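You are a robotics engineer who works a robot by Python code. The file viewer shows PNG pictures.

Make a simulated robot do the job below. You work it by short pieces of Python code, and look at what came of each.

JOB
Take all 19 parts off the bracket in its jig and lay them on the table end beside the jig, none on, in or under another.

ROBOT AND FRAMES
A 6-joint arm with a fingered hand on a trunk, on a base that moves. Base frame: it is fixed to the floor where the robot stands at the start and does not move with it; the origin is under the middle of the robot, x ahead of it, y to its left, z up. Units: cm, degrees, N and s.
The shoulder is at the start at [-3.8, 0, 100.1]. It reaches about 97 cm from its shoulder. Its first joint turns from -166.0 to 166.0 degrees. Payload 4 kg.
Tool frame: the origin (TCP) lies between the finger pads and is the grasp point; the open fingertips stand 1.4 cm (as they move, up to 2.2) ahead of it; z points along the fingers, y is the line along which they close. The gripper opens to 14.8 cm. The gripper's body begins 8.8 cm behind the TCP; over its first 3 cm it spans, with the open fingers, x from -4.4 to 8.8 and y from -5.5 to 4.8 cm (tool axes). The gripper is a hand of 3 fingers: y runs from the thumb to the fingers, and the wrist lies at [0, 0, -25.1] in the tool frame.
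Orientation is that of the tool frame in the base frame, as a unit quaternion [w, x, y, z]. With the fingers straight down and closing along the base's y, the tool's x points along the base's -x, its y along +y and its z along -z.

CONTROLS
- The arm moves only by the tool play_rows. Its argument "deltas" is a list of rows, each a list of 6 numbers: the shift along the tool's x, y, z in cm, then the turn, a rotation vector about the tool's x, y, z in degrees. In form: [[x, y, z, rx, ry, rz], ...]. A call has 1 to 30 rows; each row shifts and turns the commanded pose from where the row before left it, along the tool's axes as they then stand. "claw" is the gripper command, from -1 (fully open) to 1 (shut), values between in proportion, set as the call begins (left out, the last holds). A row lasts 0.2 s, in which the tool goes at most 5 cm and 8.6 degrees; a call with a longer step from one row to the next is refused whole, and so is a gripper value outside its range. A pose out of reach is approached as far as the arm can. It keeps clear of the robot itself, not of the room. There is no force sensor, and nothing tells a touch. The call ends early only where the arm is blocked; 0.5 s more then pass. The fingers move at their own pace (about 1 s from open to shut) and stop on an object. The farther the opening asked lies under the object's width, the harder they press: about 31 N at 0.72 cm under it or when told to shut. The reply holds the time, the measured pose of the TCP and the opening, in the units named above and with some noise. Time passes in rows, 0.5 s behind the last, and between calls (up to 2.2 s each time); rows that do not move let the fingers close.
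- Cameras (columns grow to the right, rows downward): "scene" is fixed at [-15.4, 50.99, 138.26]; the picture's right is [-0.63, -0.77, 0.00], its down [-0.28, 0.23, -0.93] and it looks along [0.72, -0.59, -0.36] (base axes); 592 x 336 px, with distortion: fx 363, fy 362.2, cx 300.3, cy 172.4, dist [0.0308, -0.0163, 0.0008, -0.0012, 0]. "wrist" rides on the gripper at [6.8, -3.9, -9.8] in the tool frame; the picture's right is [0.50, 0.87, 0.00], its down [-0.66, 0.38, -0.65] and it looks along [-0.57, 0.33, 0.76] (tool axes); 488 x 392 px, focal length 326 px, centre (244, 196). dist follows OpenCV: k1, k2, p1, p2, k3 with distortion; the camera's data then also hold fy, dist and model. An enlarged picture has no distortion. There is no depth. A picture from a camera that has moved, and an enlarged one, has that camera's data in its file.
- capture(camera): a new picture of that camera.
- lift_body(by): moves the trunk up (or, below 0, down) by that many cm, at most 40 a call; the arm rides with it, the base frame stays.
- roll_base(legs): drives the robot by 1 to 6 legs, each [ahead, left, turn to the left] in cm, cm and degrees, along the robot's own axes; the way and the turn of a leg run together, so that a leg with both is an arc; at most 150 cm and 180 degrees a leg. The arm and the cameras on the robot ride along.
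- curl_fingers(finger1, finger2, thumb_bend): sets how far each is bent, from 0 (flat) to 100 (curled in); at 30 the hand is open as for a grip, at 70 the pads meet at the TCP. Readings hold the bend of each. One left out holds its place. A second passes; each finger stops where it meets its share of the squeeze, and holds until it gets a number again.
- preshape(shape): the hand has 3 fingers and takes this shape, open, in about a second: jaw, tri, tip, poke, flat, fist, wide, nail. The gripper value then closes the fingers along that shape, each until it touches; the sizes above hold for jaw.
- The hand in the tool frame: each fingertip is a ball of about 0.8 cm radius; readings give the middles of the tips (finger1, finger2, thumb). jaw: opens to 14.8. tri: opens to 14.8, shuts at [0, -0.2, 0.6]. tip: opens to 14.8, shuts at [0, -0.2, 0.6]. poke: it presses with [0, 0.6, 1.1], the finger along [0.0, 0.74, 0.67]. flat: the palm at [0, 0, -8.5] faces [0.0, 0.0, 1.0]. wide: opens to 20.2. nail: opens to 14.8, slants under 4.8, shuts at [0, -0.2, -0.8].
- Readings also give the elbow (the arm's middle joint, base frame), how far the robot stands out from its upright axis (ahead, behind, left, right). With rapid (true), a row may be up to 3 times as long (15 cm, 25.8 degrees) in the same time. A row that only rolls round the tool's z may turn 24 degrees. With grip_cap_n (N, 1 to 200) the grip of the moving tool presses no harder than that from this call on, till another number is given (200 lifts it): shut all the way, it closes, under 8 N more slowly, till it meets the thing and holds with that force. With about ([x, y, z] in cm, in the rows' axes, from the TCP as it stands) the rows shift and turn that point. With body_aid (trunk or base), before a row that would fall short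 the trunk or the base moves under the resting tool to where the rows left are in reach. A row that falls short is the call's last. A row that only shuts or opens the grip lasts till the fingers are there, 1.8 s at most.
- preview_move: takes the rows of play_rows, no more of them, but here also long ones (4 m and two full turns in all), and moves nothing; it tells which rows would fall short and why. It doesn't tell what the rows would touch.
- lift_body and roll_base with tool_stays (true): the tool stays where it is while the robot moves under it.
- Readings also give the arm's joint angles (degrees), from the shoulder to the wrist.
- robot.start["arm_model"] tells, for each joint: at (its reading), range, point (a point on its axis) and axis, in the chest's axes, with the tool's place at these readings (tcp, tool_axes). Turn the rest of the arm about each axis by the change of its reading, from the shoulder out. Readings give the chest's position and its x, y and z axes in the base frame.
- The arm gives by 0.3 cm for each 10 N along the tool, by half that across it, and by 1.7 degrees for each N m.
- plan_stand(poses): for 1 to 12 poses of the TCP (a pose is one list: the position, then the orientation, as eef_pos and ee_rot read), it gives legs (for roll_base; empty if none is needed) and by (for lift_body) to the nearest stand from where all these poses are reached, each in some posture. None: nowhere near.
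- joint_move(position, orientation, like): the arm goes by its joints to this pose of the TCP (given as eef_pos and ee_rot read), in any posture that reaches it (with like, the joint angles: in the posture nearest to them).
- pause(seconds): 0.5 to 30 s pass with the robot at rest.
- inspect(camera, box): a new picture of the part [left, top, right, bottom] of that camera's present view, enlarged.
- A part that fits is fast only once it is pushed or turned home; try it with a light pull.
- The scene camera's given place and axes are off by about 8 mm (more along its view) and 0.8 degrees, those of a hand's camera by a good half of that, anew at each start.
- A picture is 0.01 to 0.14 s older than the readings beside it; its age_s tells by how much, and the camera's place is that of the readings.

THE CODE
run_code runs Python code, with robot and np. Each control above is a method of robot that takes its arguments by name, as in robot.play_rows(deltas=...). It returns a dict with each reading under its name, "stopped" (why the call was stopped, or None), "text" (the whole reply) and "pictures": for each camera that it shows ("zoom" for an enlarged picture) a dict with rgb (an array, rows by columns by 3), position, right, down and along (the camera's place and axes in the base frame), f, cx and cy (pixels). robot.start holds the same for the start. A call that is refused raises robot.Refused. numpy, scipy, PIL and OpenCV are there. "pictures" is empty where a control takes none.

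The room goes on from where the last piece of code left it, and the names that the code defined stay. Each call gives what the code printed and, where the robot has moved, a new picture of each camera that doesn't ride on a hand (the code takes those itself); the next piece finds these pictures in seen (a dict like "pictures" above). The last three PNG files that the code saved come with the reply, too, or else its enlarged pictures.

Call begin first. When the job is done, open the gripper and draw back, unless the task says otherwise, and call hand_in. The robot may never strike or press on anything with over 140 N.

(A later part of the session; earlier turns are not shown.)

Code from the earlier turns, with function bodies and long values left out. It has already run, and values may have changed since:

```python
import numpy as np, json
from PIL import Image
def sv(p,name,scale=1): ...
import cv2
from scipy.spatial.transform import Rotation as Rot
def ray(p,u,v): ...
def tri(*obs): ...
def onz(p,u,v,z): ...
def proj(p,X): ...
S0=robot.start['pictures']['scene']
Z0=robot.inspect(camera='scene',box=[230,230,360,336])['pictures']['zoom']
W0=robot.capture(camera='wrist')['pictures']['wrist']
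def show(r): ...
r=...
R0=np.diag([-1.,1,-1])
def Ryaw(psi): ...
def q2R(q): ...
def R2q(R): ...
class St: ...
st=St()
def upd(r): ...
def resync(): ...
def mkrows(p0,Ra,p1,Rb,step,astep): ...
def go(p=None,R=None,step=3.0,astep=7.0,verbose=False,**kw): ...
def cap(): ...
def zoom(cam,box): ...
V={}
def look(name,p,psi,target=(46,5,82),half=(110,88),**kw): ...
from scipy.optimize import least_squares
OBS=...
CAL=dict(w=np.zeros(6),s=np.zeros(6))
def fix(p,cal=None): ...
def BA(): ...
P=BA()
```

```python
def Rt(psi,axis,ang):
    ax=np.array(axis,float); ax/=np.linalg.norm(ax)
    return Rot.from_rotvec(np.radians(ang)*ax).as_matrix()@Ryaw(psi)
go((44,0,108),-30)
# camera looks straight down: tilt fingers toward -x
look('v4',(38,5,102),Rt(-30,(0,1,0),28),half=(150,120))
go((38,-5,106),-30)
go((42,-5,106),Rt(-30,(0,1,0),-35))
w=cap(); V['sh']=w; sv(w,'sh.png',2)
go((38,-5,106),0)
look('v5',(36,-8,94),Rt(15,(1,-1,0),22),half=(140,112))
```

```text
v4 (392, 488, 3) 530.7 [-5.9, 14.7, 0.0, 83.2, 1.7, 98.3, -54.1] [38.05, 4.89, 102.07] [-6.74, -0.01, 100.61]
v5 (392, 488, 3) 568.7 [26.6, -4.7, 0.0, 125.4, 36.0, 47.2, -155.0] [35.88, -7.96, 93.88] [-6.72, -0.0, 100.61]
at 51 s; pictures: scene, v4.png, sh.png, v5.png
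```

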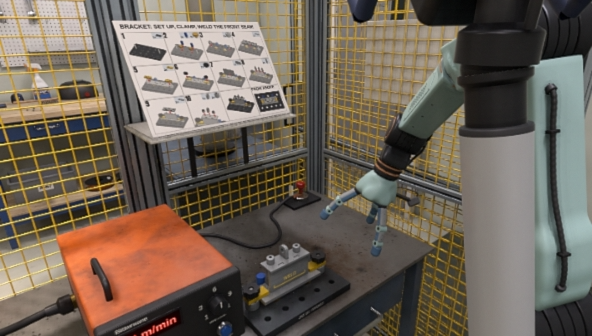

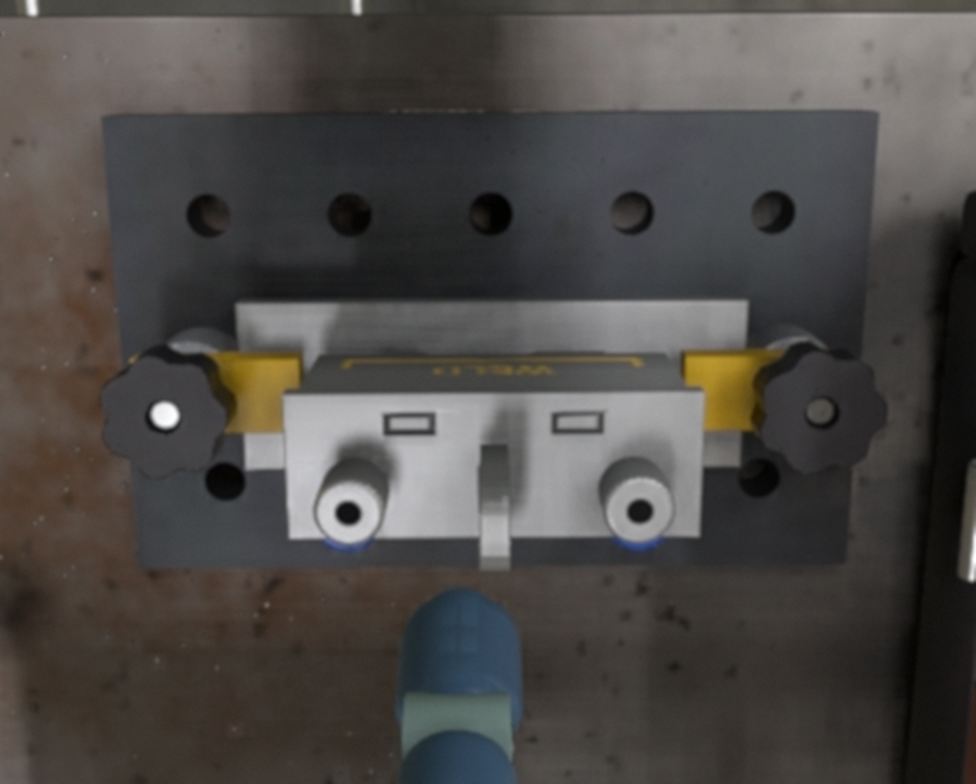

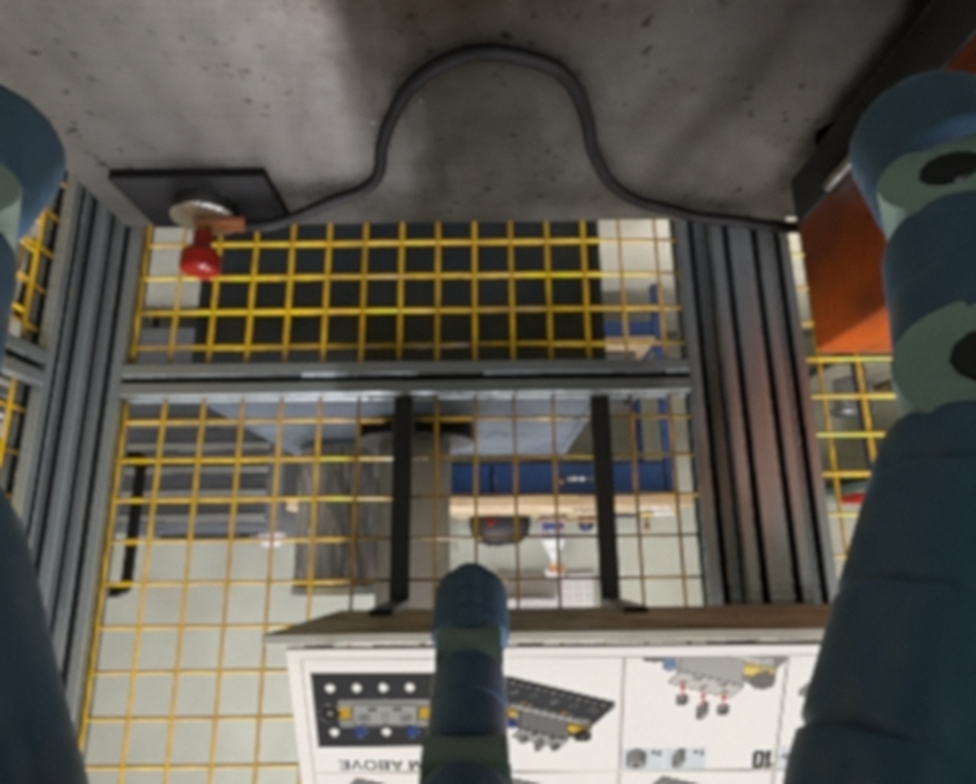

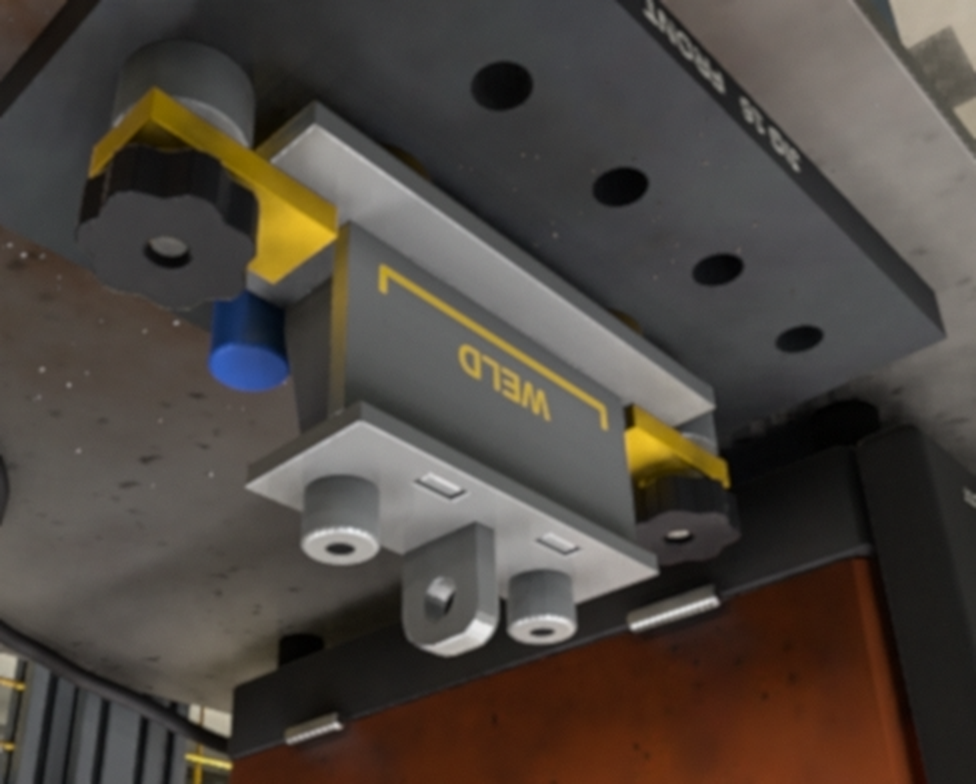

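```python
OBS['v4']=dict(F0=(208,215),F1=(349,214),F2=(490,213),F3=(632,213),F4=(773,212),R0=(225,481),bR=(348,513),bL=(639,511),kR=(164,414),kL=(821,411),tFR=(284,394),tFL=(703,391),tRR=(290,538),tRL=(700,536),pFR=(236,303),pFL=(748,300),pRR=(246,469),jFR=(103,118),jFL=(879,114),jRR=(140,567),jRL=(846,563),cRF=(301,353),cLF=(683,352))
OBS['v5']=dict(F1=(502,85),F2=(620,186),F3=(717,269),F4=(799,338),bR=(340,548),bL=(541,632),kR=(168,245),tFR=(360,419),tFL=(657,572),tRR=(247,486),pFR=(316,122),pFL=(714,406),jFL=(945,335),uR=(249,366),cRF=(337,233),cLF=(635,423))
OBS['v2']['cRF']=(499,201); OBS['v3']['cLF']=(438,132)
P=BA()
for n in P: print(n,P[n].round(2))
for v,o in OBS.items():
    q=fix(V[v]); e=np.array([proj(q,P[n])-np.array(o[n])/2 for n in o if n in P]); print(v,e.mean(0).round(2),e.std(0).round(2))
print('shelf corner',tri((fix(S0),296,115),(fix(V['sh']),266/2,636/2)))
print('welder top front',tri((fix(S0),237,267),(fix(V['v2']),570/2,770/2)))
print('latch', tri((fix(V['v2']),378/2,744/2),(fix(V['v5']),674/2,610/2),(fix(V['v1']),796/2,667/2)))
print('welder bottom front', tri((fix(V['v2']),568/2,674/2),(fix(V['v5']),856/2,449/2)))
print('welder orange corner', tri((fix(V['v2']),567/2,752/2),(fix(V['v5']),868/2,556/2)))
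```

```text
[ 0.56 -0.02  0.05  0.41 -0.09  0.2  -0.05 -0.23  1.09 -0.27 -0.26  0.52] 1.0545412295143646 4.393376720808736
F0 [40.63 -4.39 77.07]
F1 [40.64  0.6  77.04]
F2 [40.63  5.58 77.07]
F3 [40.63 10.56 77.08]
F4 [40.62 15.54 77.08]
R0 [50.61 -4.37 77.15]
bL [47.47  9.62 87.27]
bR [47.47  1.62 87.28]
cLF [45.02 12.03 79.96]
cRF [45.11 -0.84 79.97]
jFL [37.21 19.09 76.89]
jFR [37.23 -7.87 77.01]
jRL [54.12 19.13 76.95]
jRR [54.15 -7.85 76.93]
kL [46.27 16.   82.29]
kR [46.36 -4.87 82.07]
pFL [43.4  14.36 79.  ]
pFR [43.39 -3.11 79.06]
pRR [49.38 -3.12 79.07]
tFL [44.56 11.58 85.66]
tFR [44.61 -0.37 85.63]
tRL [48.94 11.6  85.66]
tRR [48.96 -0.36 85.67]
uL [50.62 10.59 80.68]
uR [50.66  0.58 80.6 ]
v1 [-1.89  0.68] [0.37 0.52]
v2 [ 0.1  -0.05] [0.5  0.34]
v3 [-0.02 -0.07] [0.49 0.32]
w0 [-0.32  0.48] [0.51 1.  ]
z0 [-0.02 -0.04] [0.44 0.41]
v4 [ 0.12 -0.07] [0.42 0.68]
v5 [ 0.76 -0.2 ] [0.36 0.24]
shelf corner (array([ 71.85, -18.31, 113.7 ]), [0.01, 0.01])
welder top front (array([44.35, 18.11, 88.5 ]), [2.42, 2.42])
latch (array([50.12, 21.42, 82.23]), [0.04, 0.07, 0.07])
welder bottom front (array([42.01, 21.75, 78.1 ]), [0.06, 0.06])
welder orange corner (array([42.33, 21.74, 82.43]), [0.01, 0.01])
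at 51 s; pictures: none, as the robot has not moved
```

```python
def claw_of(w): return float(np.clip(1-w/7.4,-1,1))
def grip(w=None,cap=None,n=1,c=None):
    kw={}
    if cap: kw['grip_cap_n']=cap
    r=upd(robot.play_rows(deltas=[[0]*6]*n,claw=(claw_of(w) if c is None else c),**kw))
    print('grip',r['gripper_width'],r['bend'],r['fingertips'],r['eef_pos']); return r
def szoom(X,h=30):
    u,v=proj(fix(S0),X); return zoom('scene',[u-h*1.76,v-h,u+h*1.76,min(336,v+h)])
go((36,-8,104),0)
go((40,5,108),-40)
ims=[]
for w_ in (5,3,1):
    grip(w_); upd(robot.pause(seconds=0.5))
    z=szoom(st.p+[0,0,5],40); im=z['rgb'].copy(); q=fix(z)
    for t in st.r['fingertips']:
        X=np.array(st.r['eef_pos'])+q2R(st.r['ee_rot'])@np.array(t); u,v=proj(q,X)
        cv2.circle(im,(int(u),int(v)),int(0.8*q['f']/np.linalg.norm(X-q['position'])),(255,0,0),1)
    for k in range(0,11,2):
        for rr in (-2,-4,-6,-8):
            u,v=proj(q,st.p+st.R@np.array([0,rr,-k])); cv2.circle(im,(int(u),int(v)),1,(255,255,255),-1)
    ims.append(im[:,130:470])
Image.fromarray(np.hstack(ims)).resize((2040,670),Image.LANCZOS).save('a.png')
```

```text
go [ 40.   5. 108.] err [-0.01  0.26 -0.24] [ 0.1  0.1 -0.5] w 14.71
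grip 4.9 [58.0, 58.0, 57.0] [[2.7, 1.53, 0.5], [-2.7, 1.59, 0.48], [-0.02, -3.19, 0.57]] [39.98, 5.24, 107.75]
grip 2.89 [65.0, 65.0, 62.0] [[1.64, 0.86, 0.48], [-1.61, 0.93, 0.37], [0.0, -1.94, 0.46]] [39.98, 5.24, 107.75]
grip 1.12 [70.0, 70.0, 67.0] [[0.81, 0.45, 0.45], [-0.87, 0.57, 0.4], [-0.05, -1.07, 0.5]] [39.98, 5.24, 107.75]
at 60 s; pictures: scene
```

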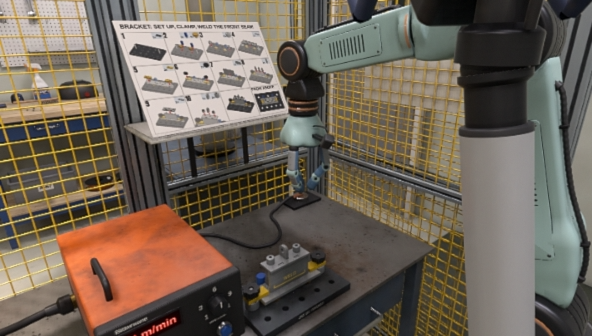

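View /workdir/runs/start0/a.png

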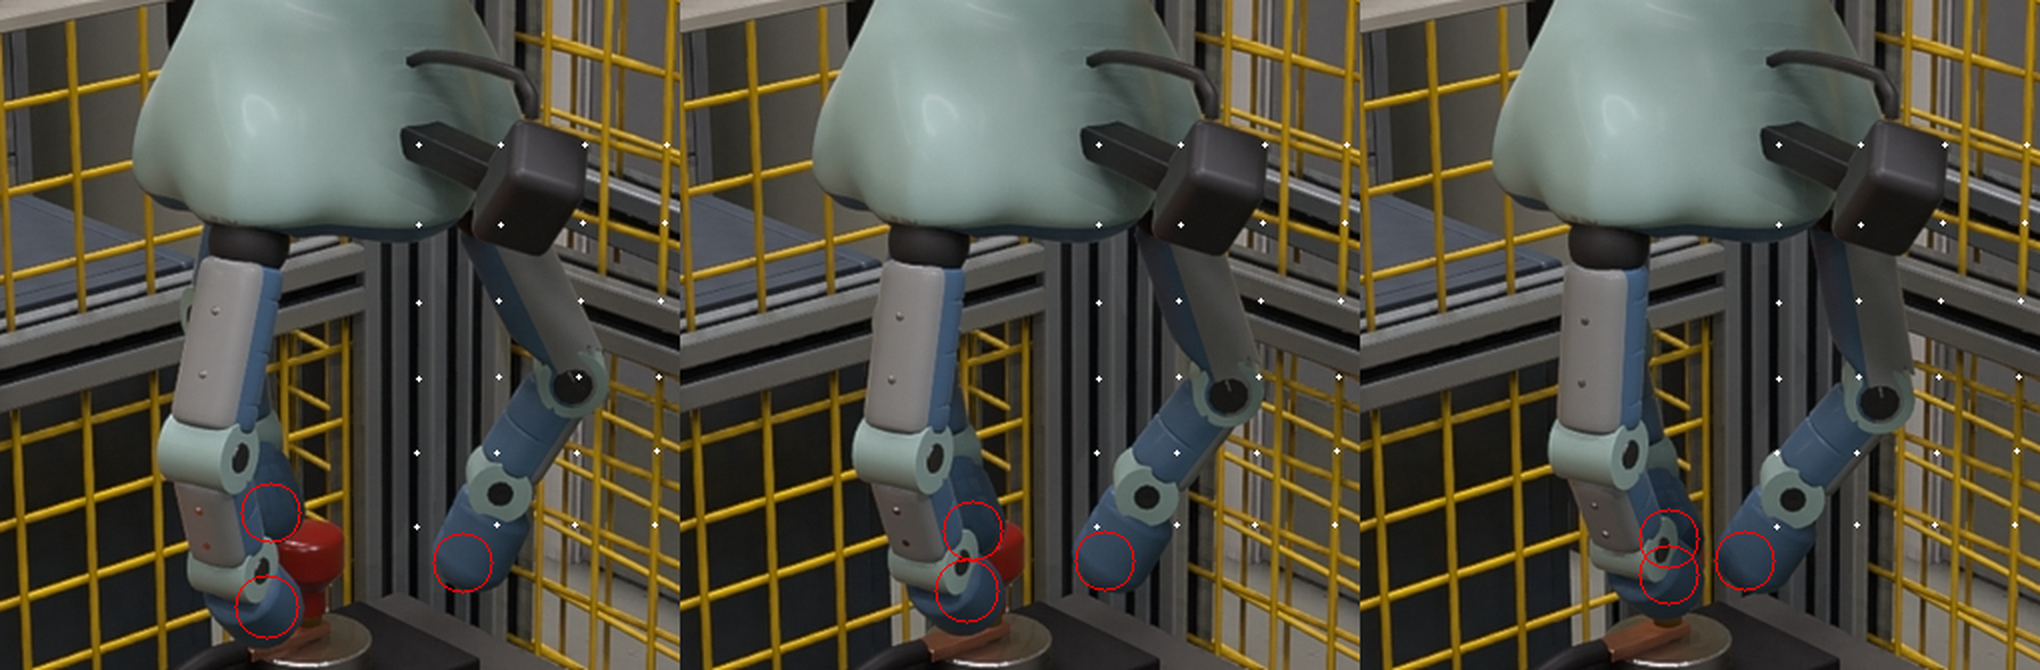

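```python
_go=go
def go(p=None,R=None,fine=False,**kw):
    p=st.p.copy() if p is None else np.array(p,float)
    if R is None: R=st.R
    elif np.isscalar(R): R=Ryaw(R)
    if fine is not None: resync()
    r=_go(p,R,**kw)
    if fine:
        for i in range(3):
            e=np.array(st.r['eef_pos'])-p; ea=np.degrees(Rot.from_matrix(q2R(st.r['ee_rot'])@R.T).magnitude())
            if np.linalg.norm(e)<0.06 and ea<0.4: break
            resync(); r=_go(p,R)
    return r
def tips():
    return np.array([np.array(st.r['eef_pos'])+q2R(st.r['ee_rot'])@np.array(t) for t in st.r['fingertips']]).round(2)
cnt=[0]
def snap(X=None,h=24,wh=(122,98),Xw=None):
    X=np.array(st.r['eef_pos']) if X is None else np.array(X,float)
    w=cap(); u,v=proj(fix(w),X if Xw is None else Xw)
    u=np.clip(u,wh[0],488-wh[0]); v=np.clip(v,wh[1],392-wh[1])
    zw=zoom('wrist',[u-wh[0],v-wh[1],u+wh[0],v+wh[1]]) if wh[0]<244 else w
    zs=szoom(X,h); cnt[0]+=1
    sv(zs,f's{cnt[0]}.png',1.5); sv(zw,f'w{cnt[0]}.png',2)
    V[f's{cnt[0]}']=zs; V[f'w{cnt[0]}']=zw
    print('snap',cnt[0],st.r['eef_pos'],st.r['gripper_width'])
    return zs,zw
grip(4.2)
go((47.47,1.62,96),0,fine=True)
go((47.47,1.62,89.5),0,fine=True,step=2)
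print(tips()); snap((47.47,1.62,87))
```

```text
grip 4.31 [59.0, 59.0, 58.0] [[2.51, 1.46, 0.57], [-2.4, 1.41, 0.61], [0.04, -2.92, 0.51]] [39.98, 5.24, 107.75]
go [47.47  1.62 96.  ] err [-0.11 -0.31  0.3 ] [-0.1 -0.1  0.3] w 4.32
go [47.47  1.62 96.  ] err [-0.19 -0.19 -0.14] [ 0.   0.2 -0.3] w 4.32
[[45.02  3.05 89.12]
 [50.08  3.02 89.12]
 [47.52 -1.32 89.18]]
snap 1 [47.54, 1.6, 89.7] 4.32
at 67 s; pictures: scene, s1.png, w1.png
```

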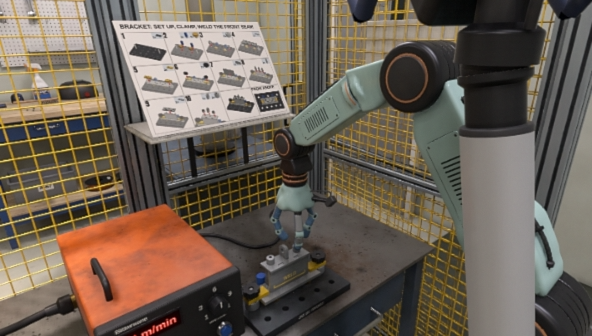

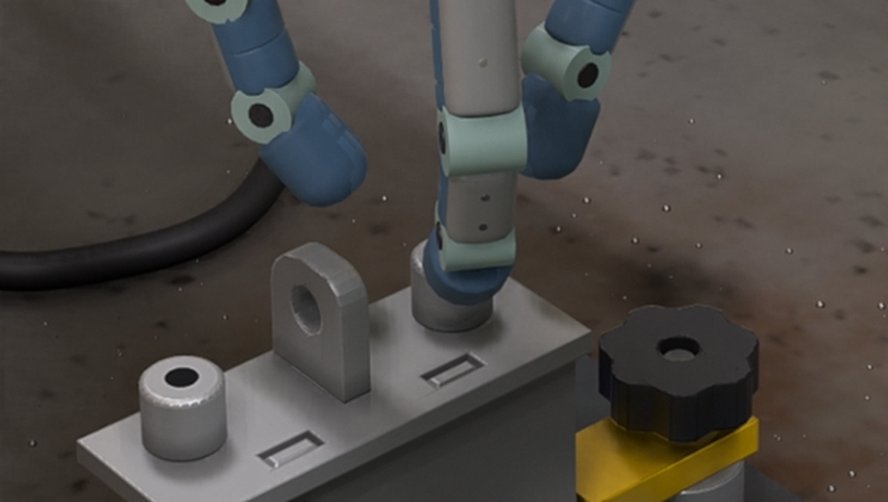

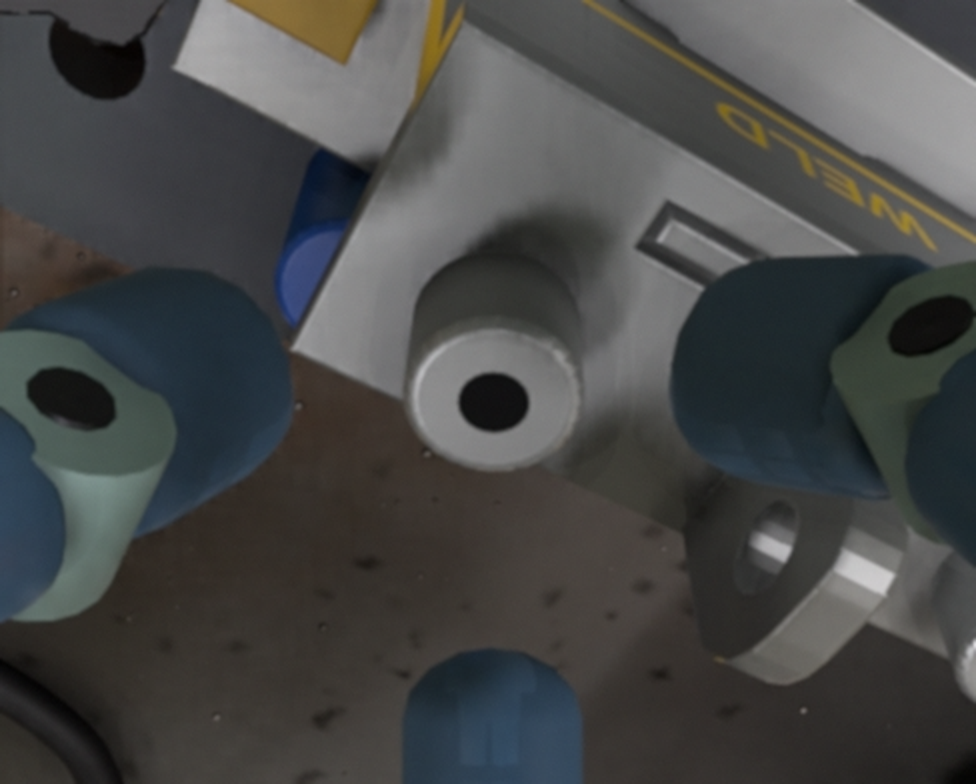

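```python
def rel(d,n=1,**kw):
    Rm=q2R(st.r['ee_rot']); d=np.array(d,float)
    r=upd(robot.play_rows(deltas=[[float(x) for x in np.r_[Rm.T@d/n,0,0,0]]]*n,**kw)); return r
for d in [(0,0,0),(0,0,2),(0,0,0),(0,0,0.2),(0,0,0),(0,0,-0.2),(0,0,-0.2),(0.2,0,0),(-0.2,0,0),(0,0.2,0),(0,-0.2,0),(0,0,0),(0,0,-1),(0,0,0)]:
    p0=np.array(st.r['eef_pos']); r=rel(d); print(d,(np.array(r['eef_pos'])-p0).round(2),r['eef_pos'],r['t'])
```

```text
(0, 0, 0) [-0.01  0.02  0.  ] [47.53, 1.62, 89.7] 67.1
(0, 0, 2) [ 0.1  -0.06  1.95] [47.63, 1.56, 91.65] 67.8
(0, 0, 0) [-0.02 -0.01 -0.01] [47.61, 1.55, 91.64] 68.0
(0, 0, 0.2) [0.05 0.14 0.03] [47.66, 1.69, 91.67] 68.5
(0, 0, 0) [0.01 0.   0.  ] [47.67, 1.69, 91.67] 68.8
(0, 0, -0.2) [ 0.02  0.05 -0.11] [47.69, 1.74, 91.56] 69.3
(0, 0, -0.2) [ 0.06 -0.09 -0.2 ] [47.75, 1.65, 91.36] 69.8
(0.2, 0, 0) [0.19 0.16 0.04] [47.94, 1.81, 91.4] 70.4
(-0.2, 0, 0) [-0.29 -0.16 -0.05] [47.65, 1.65, 91.35] 71.0
(0, 0.2, 0) [0.16 0.24 0.08] [47.81, 1.89, 91.43] 71.5
(0, -0.2, 0) [-0.19 -0.37 -0.07] [47.62, 1.52, 91.36] 72.1
(0, 0, 0) [0.   0.02 0.  ] [47.62, 1.54, 91.36] 72.4
(0, 0, -1) [-0.05  0.07 -0.86] [47.57, 1.61, 90.5] 73.1
(0, 0, 0) [0.   0.02 0.01] [47.57, 1.63, 90.51] 73.3
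at 73 s; pictures: scene
```

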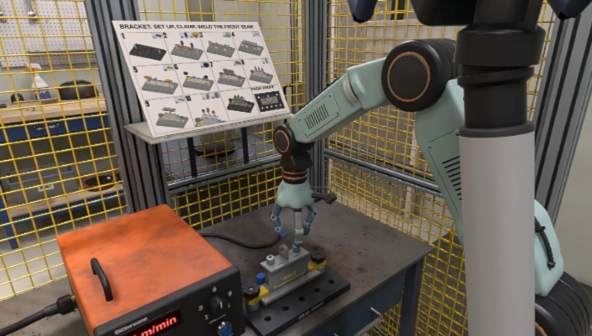

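```python
def go(p=None,R=None,fine=False,tol=0.13,**kw):
    p=st.p.copy() if p is None else np.array(p,float)
    if R is None: R=st.R
    elif np.isscalar(R): R=Ryaw(R)
    resync()
    r=_go(p,R,**kw)
    if fine:
        for i in range(5):
            e=np.array(st.r['eef_pos'])-p; ea=np.degrees(Rot.from_matrix(q2R(st.r['ee_rot'])@R.T).magnitude())
            if np.linalg.norm(e)<tol and ea<0.7: break
            resync(); r=_go(p,R)
    return r
grip(3.6)
go((47.47,1.62,87.3),0,fine=True,step=0.8)
print(st.r['eef_pos'],tips())
grip(c=1,cap=12,n=2)
print(tips())
r=rel((0,0,0.6),n=3); print(r['eef_pos'],r['gripper_width'],tips())
r=rel((0,0,1.2),n=3); print(r['eef_pos'],r['gripper_width'],tips())
snap((47.47,1.62,87))
```

```text
grip 3.56 [62.0, 63.0, 60.0] [[1.97, 1.23, 0.49], [-2.08, 1.05, 0.58], [0.04, -2.39, 0.48]] [47.57, 1.62, 90.53]
[47.39, 1.64, 87.21] [[45.16  2.97 86.58]
 [49.59  2.87 86.58]
 [47.29 -1.   86.62]]
grip 1.57 [66.0, 66.0, 66.0] [[1.29, 0.68, 0.49], [-1.35, 0.85, 0.52], [0.01, -1.33, 0.61]] [47.39, 1.62, 87.19]
[[46.1   2.3  86.71]
 [48.74  2.46 86.66]
 [47.37  0.29 86.59]]
[47.35, 1.5, 87.8] 1.56 [[4.593e+01 2.180e+00 8.719e+01]
 [4.878e+01 2.300e+00 8.720e+01]
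 [4.734e+01 4.000e-02 8.715e+01]]
[47.46, 1.47, 89.06] 1.56 [[4.604e+01 2.150e+00 8.845e+01]
 [4.889e+01 2.270e+00 8.846e+01]
 [4.745e+01 1.000e-02 8.841e+01]]
snap 2 [47.46, 1.47, 89.06] 1.56
at 81 s; pictures: scene, s2.png, w2.png
```

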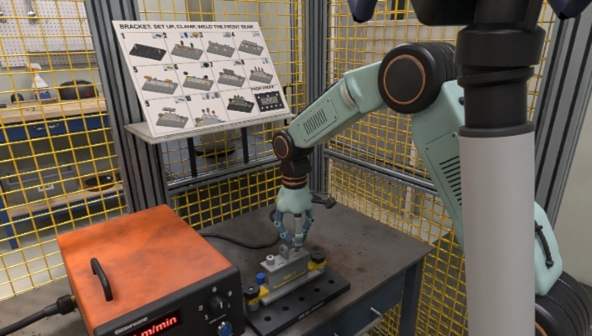

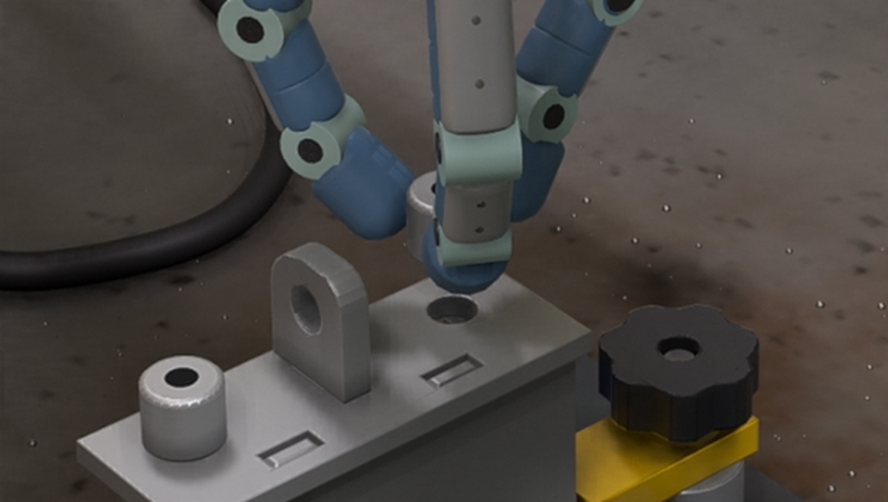

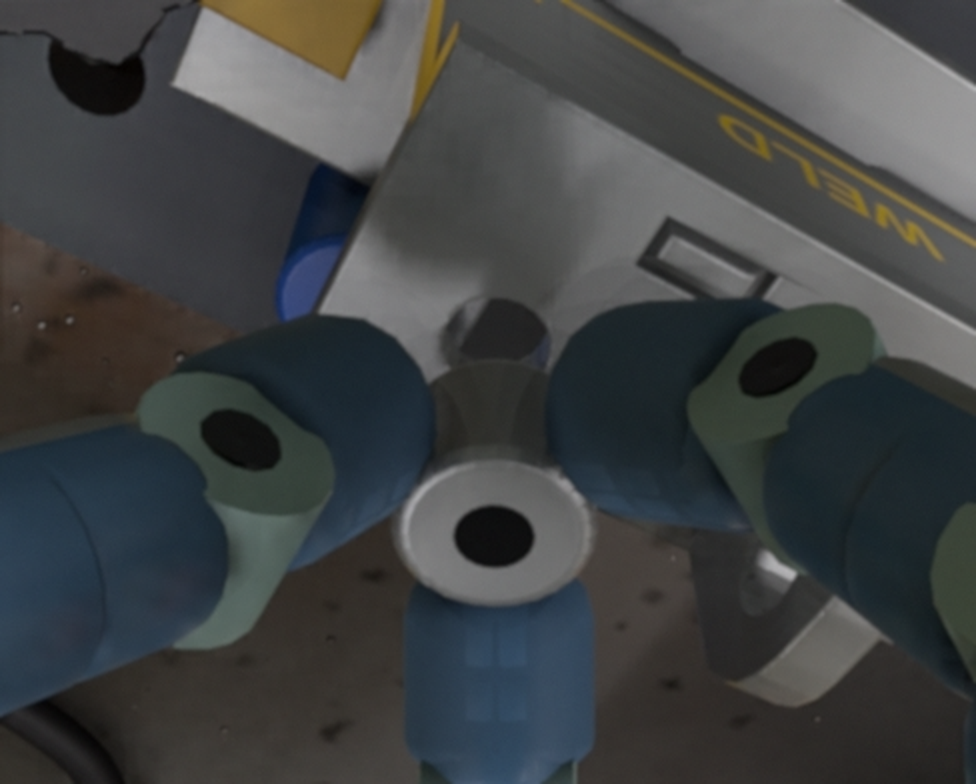

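```python
go((47.47,1.5,94),0,step=2)
go((52,-14,92),0)
go((60,-17,84),0)
upd(robot.pause(seconds=0.5))
zs,zw=snap(st.p+[0,0,-3],h=20,wh=(244,196))
q=fix(Z0)
o,d=ray(q,471,190); t=np.linalg.lstsq(d[:2,None],(np.array([37.23,-7.87])-o[:2]),rcond=None)[0][0]; print('jig bottom',o+t*d)
o,d=ray(q,471,168); t=np.linalg.lstsq(d[:2,None],(np.array([37.23,-7.87])-o[:2]),rcond=None)[0][0]; print('jig top',o+t*d)
```

```text
snap 3 [60.1, -17.15, 84.01] 1.67
jig bottom [37.16287405 -7.92954232 74.81297175]
jig top [37.22834188 -7.87147413 77.00808075]
at 85 s; pictures: scene, s3.png, w3.png
```

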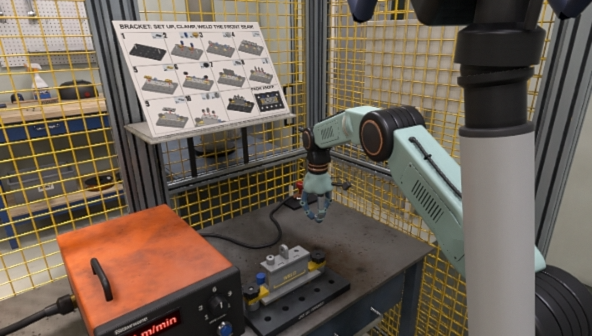

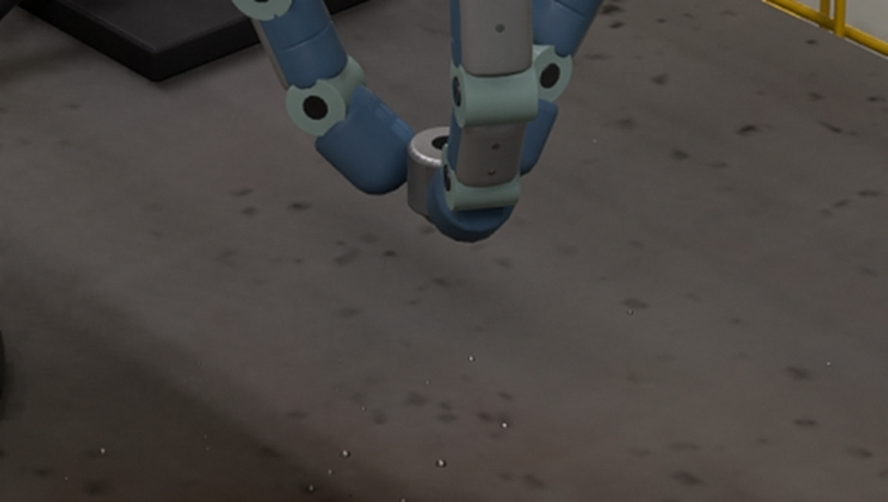

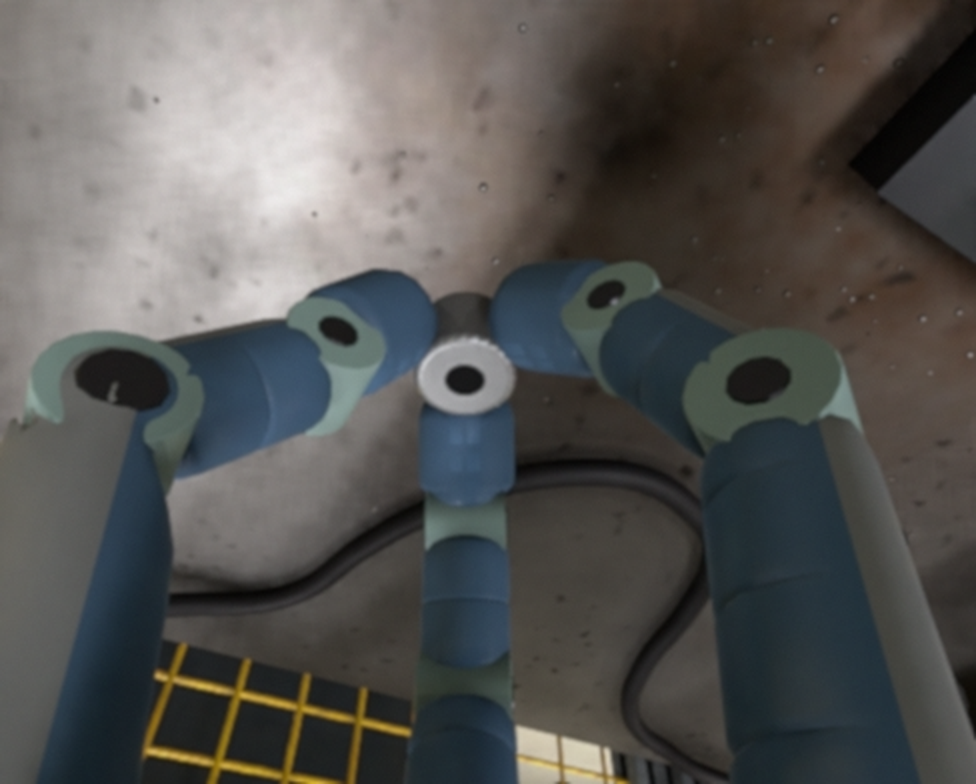

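```python
for u,v in [(483,187),(314,214),(522,28),(552,196)]:
    X=onz(fix(zw),u/2,v/2,74.8); print(X,proj(fix(zs),X)*1.5)
print(tri((fix(zw),483/2,187/2),(fix(zs),504/1.5,425/1.5)))
print('cable',[onz(fix(zw),u/2,v/2,75.3) for u,v in [(200,605),(330,560),(420,512),(600,470),(700,510)]])
def tz(): return np.mean([t[2] for t in st.r['fingertips']]).round(2)
go((65.5,-17,78.5),0,fine=True,step=2)
for z in (77.5,77.1,76.9,76.7):
    go((65.5,-17,z),0,step=0.4); w=zoom('wrist',[200,140,270,215])
    g=w['rgb'].mean(2); m=(g<45); m[:200]=0; m[330:]=0; m[:,:180]=0; m[:,290:]=0
    ys,xs=np.nonzero(m); print(z,st.r['eef_pos'],tz(),st.r['gripper_width'],xs.mean().round(1),ys.mean().round(1))
snap(h=14)
```

```text
[ 60.13 -16.62  74.8 ] [436.97167237 470.43964814]
[ 63.54 -20.76  74.8 ] [468.01086572 362.75364674]
[ 55.89 -17.87  74.8 ] [586.94693554 523.19660801]
[ 59.32 -14.65  74.8 ] [399.8672054  511.24839855]
(array([ 58.98, -17.28,  76.7 ]), [0.48, 0.48])
cable [array([ 86.87, -18.29,  75.3 ]), array([ 79.76, -13.87,  75.3 ]), array([ 74.36, -11.72,  75.3 ]), array([68.14, -6.42, 75.3 ]), array([68.02, -1.04, 75.3 ])]
77.5 [65.59, -17.12, 77.33] 0.55 1.56 224.1 258.7
77.1 [65.26, -16.94, 77.24] 0.55 1.56 224.0 258.7
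go [ 65.5 -17.   76.9] err [ 0.2  -0.18  0.29] [ 0.  -0.3 -0.2] w 1.56
76.9 [65.7, -17.18, 77.19] 0.53 1.56 228.7 264.6
go [ 65.5 -17.   76.7] err [ 0.03 -0.04  0.37] [ 0.  -0.2  0.2] w 1.59
76.7 [65.53, -17.04, 77.07] 0.53 1.59 226.3 271.5
snap 4 [65.53, -17.04, 77.07] 1.59
at 92 s; pictures: scene, s4.png, w4.png
```

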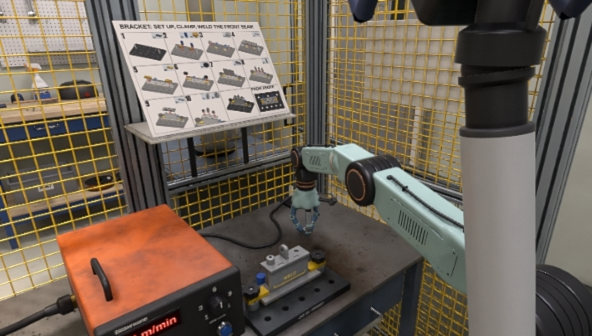

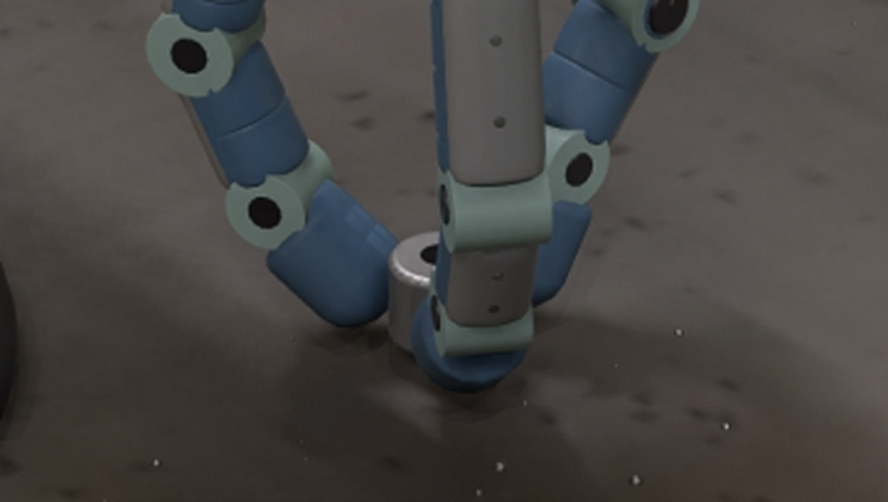

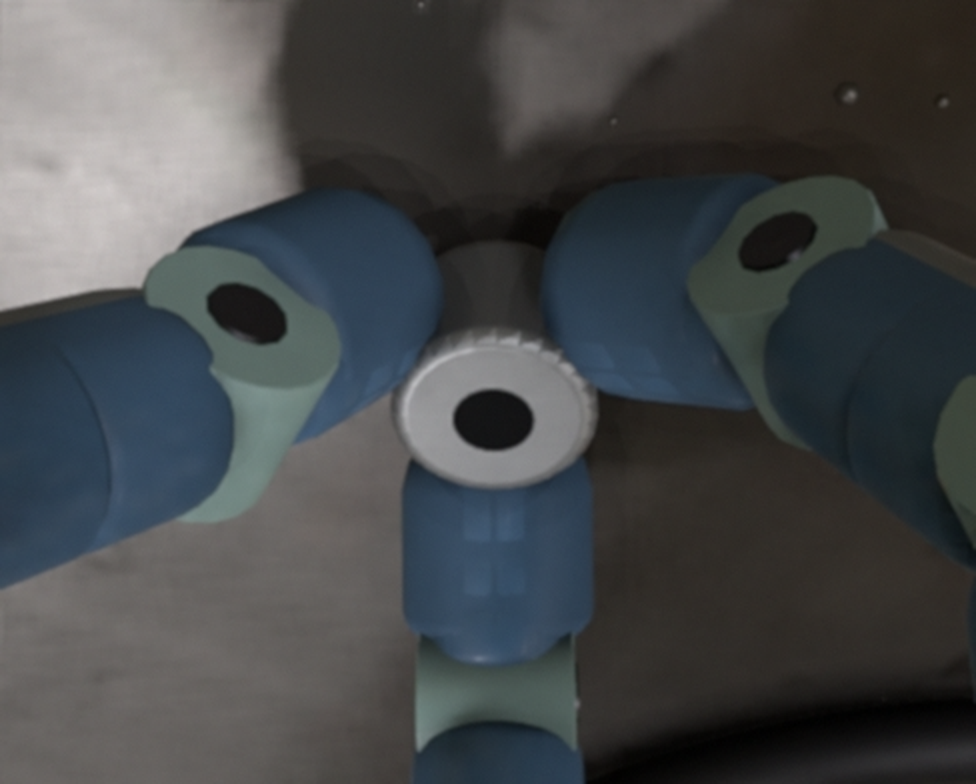

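```python
r=rel((0,0,0.15)); print(r['eef_pos'])
grip(3.2,n=2)
r=rel((0,0,4),n=4); print(r['eef_pos'])
upd(robot.pause(seconds=0.5))
snap((65.5,-17,76),h=14)
```

```text
[65.53, -17.04, 77.08]
grip 3.34 [62.0, 61.0, 61.0] [[2.13, 1.09, 0.49], [-2.07, 1.22, 0.61], [-0.06, -2.35, 0.52]] [65.47, -16.99, 76.53]
[65.39, -16.84, 80.5]
snap 5 [65.39, -16.83, 80.49] 3.34
at 96 s; pictures: scene, s5.png, w5.png
```

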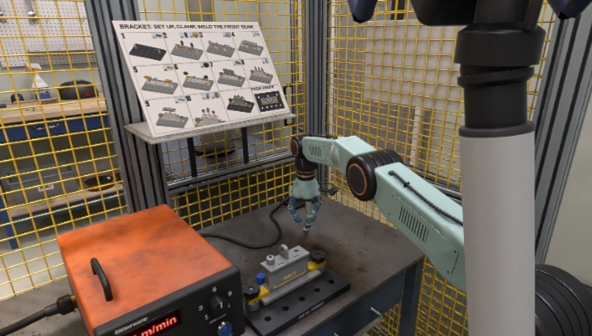

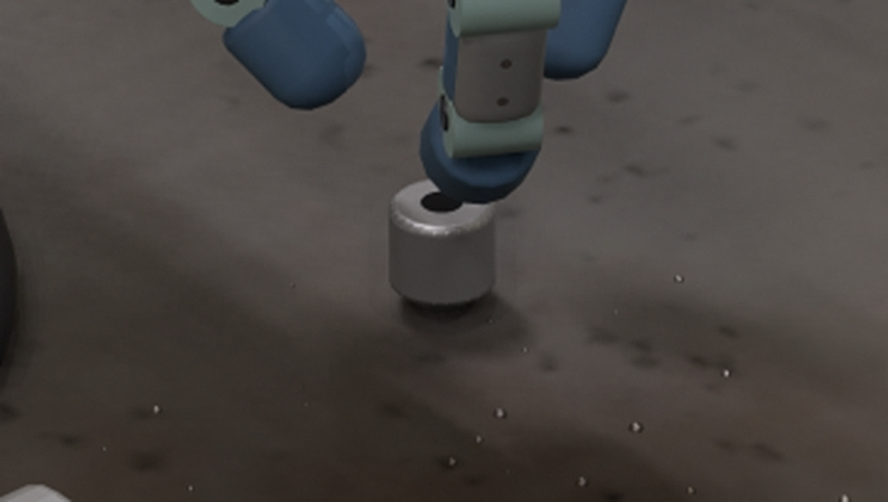

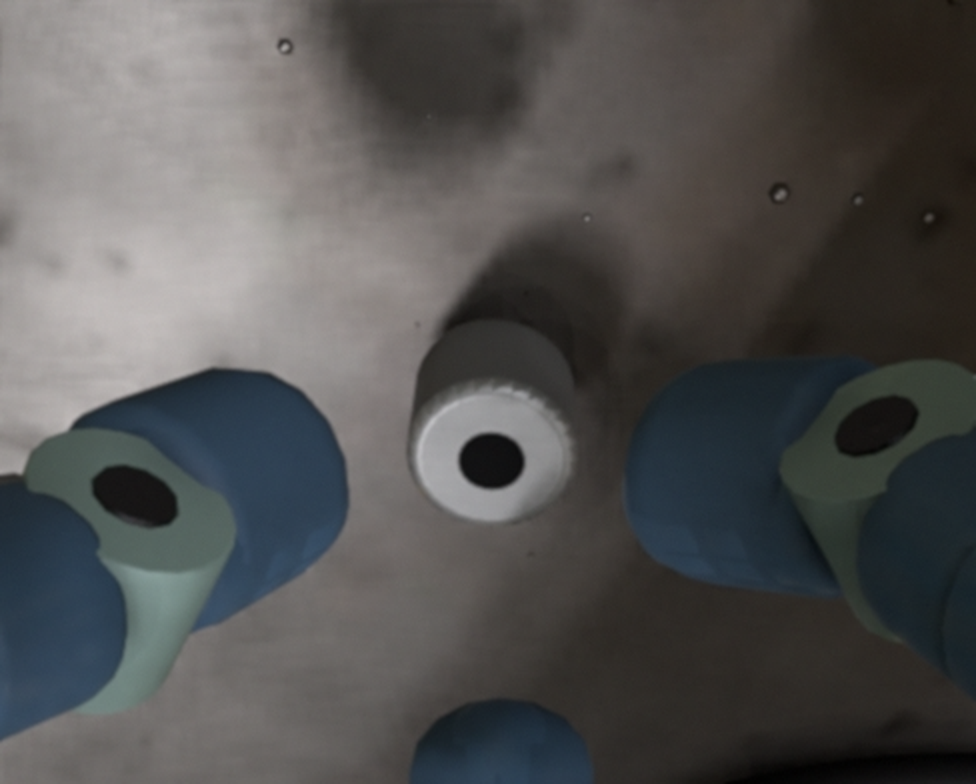

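```python
def go(p=None,R=None,fine=False,tol=0.13,free=True,**kw):
    p=st.p.copy() if p is None else np.array(p,float)
    if R is None: R=st.R
    elif np.isscalar(R): R=Ryaw(R)
    def blend(a):
        st.p=st.p+a*(np.array(st.r['eef_pos'])-st.p)
        st.R=Rot.from_rotvec(a*Rot.from_matrix(q2R(st.r['ee_rot'])@st.R.T).as_rotvec()).as_matrix()@st.R
    r=_go(p,R,**kw)
    if fine:
        for i in range(5):
            e=np.array(st.r['eef_pos'])-p; ea=np.degrees(Rot.from_matrix(q2R(st.r['ee_rot'])@R.T).magnitude())
            if np.linalg.norm(e)<tol and ea<0.7: break
            blend(0.6); r=_go(p,R)
    elif free: blend(0.4)
    return r
def mv(d,step=0.5,**kw):
    r=_go(st.p+np.array(d,float),st.R,step=step,**kw); print('mv',r['eef_pos'],'cmd',st.p.round(2),'w',r['gripper_width'],'tz',tz()); return r
resync()
go((58,-14,93),0)
go((47.47,9.62,93),60)
go((47.47,9.62,89.5),60,fine=True,step=2)
go((47.47,9.62,87.25),60,fine=True,step=0.8)
print(st.r['eef_pos'],st.r['joint angles'])
grip(c=1,cap=12,n=2)
zg=st.r['eef_pos'][2]
mv((0,0,0.6),0.2); mv((0,0,1.4),0.4)
snap((47.47,9.62,87))
```

```text
go [47.47  9.62 89.5 ] err [ 0.12 -0.35 -0.1 ] [-0.   0.3  0.3] w 3.34
[47.47, 9.73, 87.24] [-11.3, 19.6, 0.0, 96.8, -2.5, 52.5, -137.5]
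grip 1.78 [66.0, 67.0, 66.0] [[1.49, 0.84, 0.54], [-1.38, 0.87, 0.47], [-0.05, -1.36, 0.58]] [47.49, 9.73, 87.22]
mv [47.64, 9.78, 87.95] cmd [47.47  9.62 87.85] w 1.68 tz 0.53
mv [47.48, 9.68, 89.48] cmd [47.47  9.62 89.25] w 1.68 tz 0.53
snap 6 [47.48, 9.68, 89.48] 1.68
at 106 s; pictures: scene, s6.png, w6.png
```

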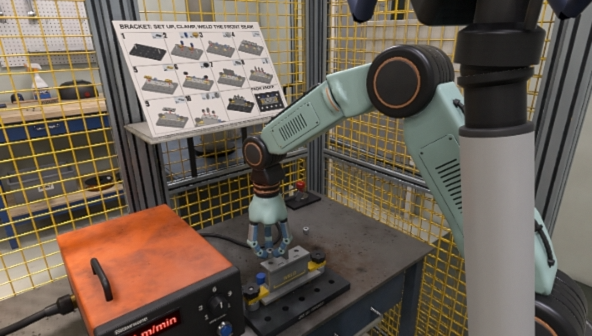

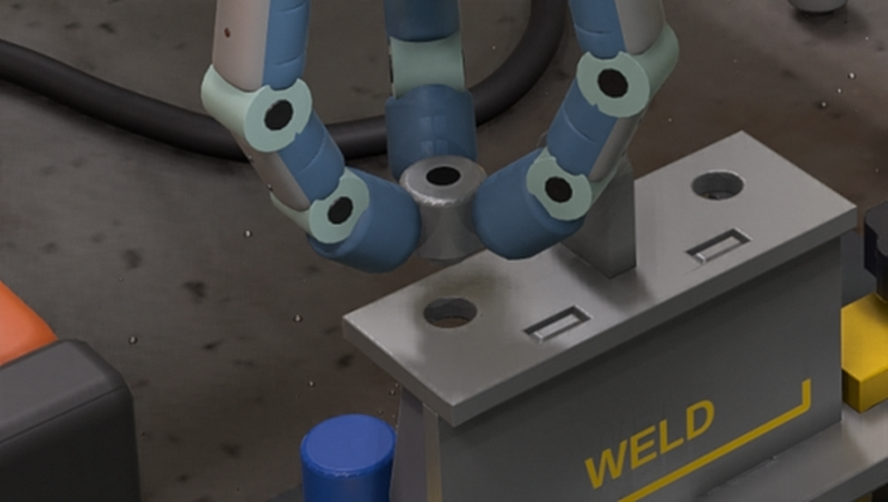

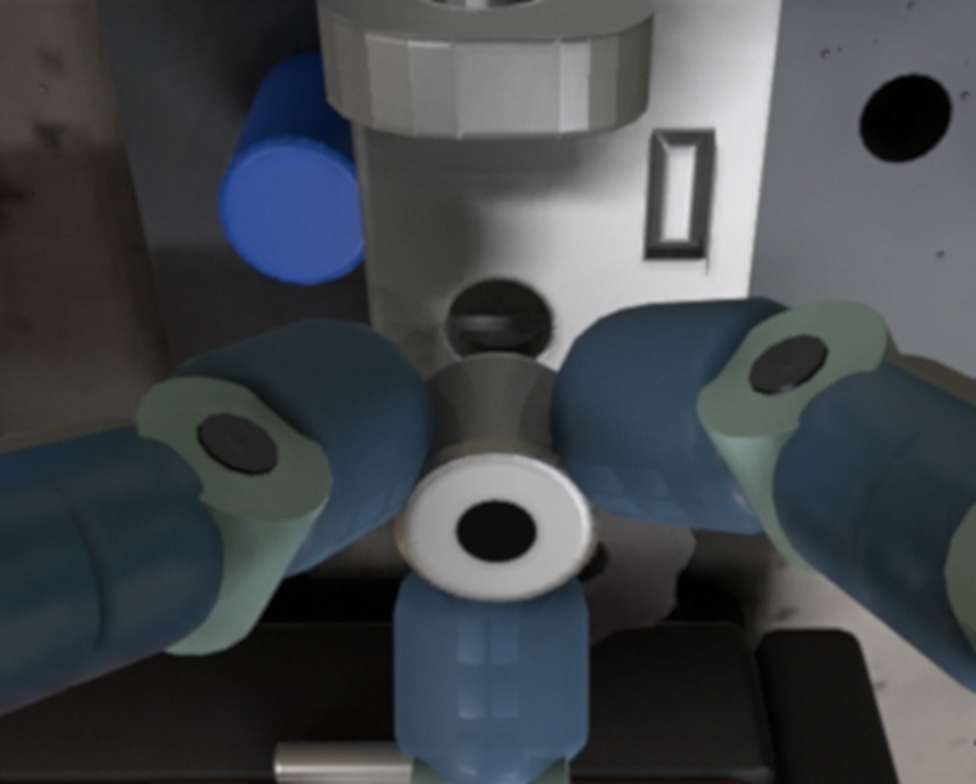

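```python
go((47.47,9.62,94),60,step=2)
go((58,-10,92),50)
go((65,-12.8,79),55,fine=True)
go((65,-12.8,77.2),55,step=0.4,free=False); print(st.r['eef_pos'])
grip(3.2,n=2)
mv((0,0,5),1.5)
snap((65,-15,76),h=14)
resync()
go((56,-8,93),30)
go((47.5,5.6,93),0,fine=True)
upd(robot.pause(seconds=0.5))
zs,zw=snap((47.5,5.6,87),h=16)
```

```text
[64.96, -12.84, 77.2]
grip 3.39 [61.0, 62.0, 61.0] [[2.1, 1.22, 0.45], [-1.96, 1.22, 0.62], [0.04, -2.33, 0.58]] [64.97, -12.84, 77.24]
mv [64.93, -12.92, 82.17] cmd [ 65.  -12.8  82.2] w 3.4 tz 0.55
snap 7 [64.93, -12.92, 82.17] 3.4
snap 8 [47.58, 5.6, 93.01] 3.4
at 119 s; pictures: scene, w7.png, s8.png, w8.png
```

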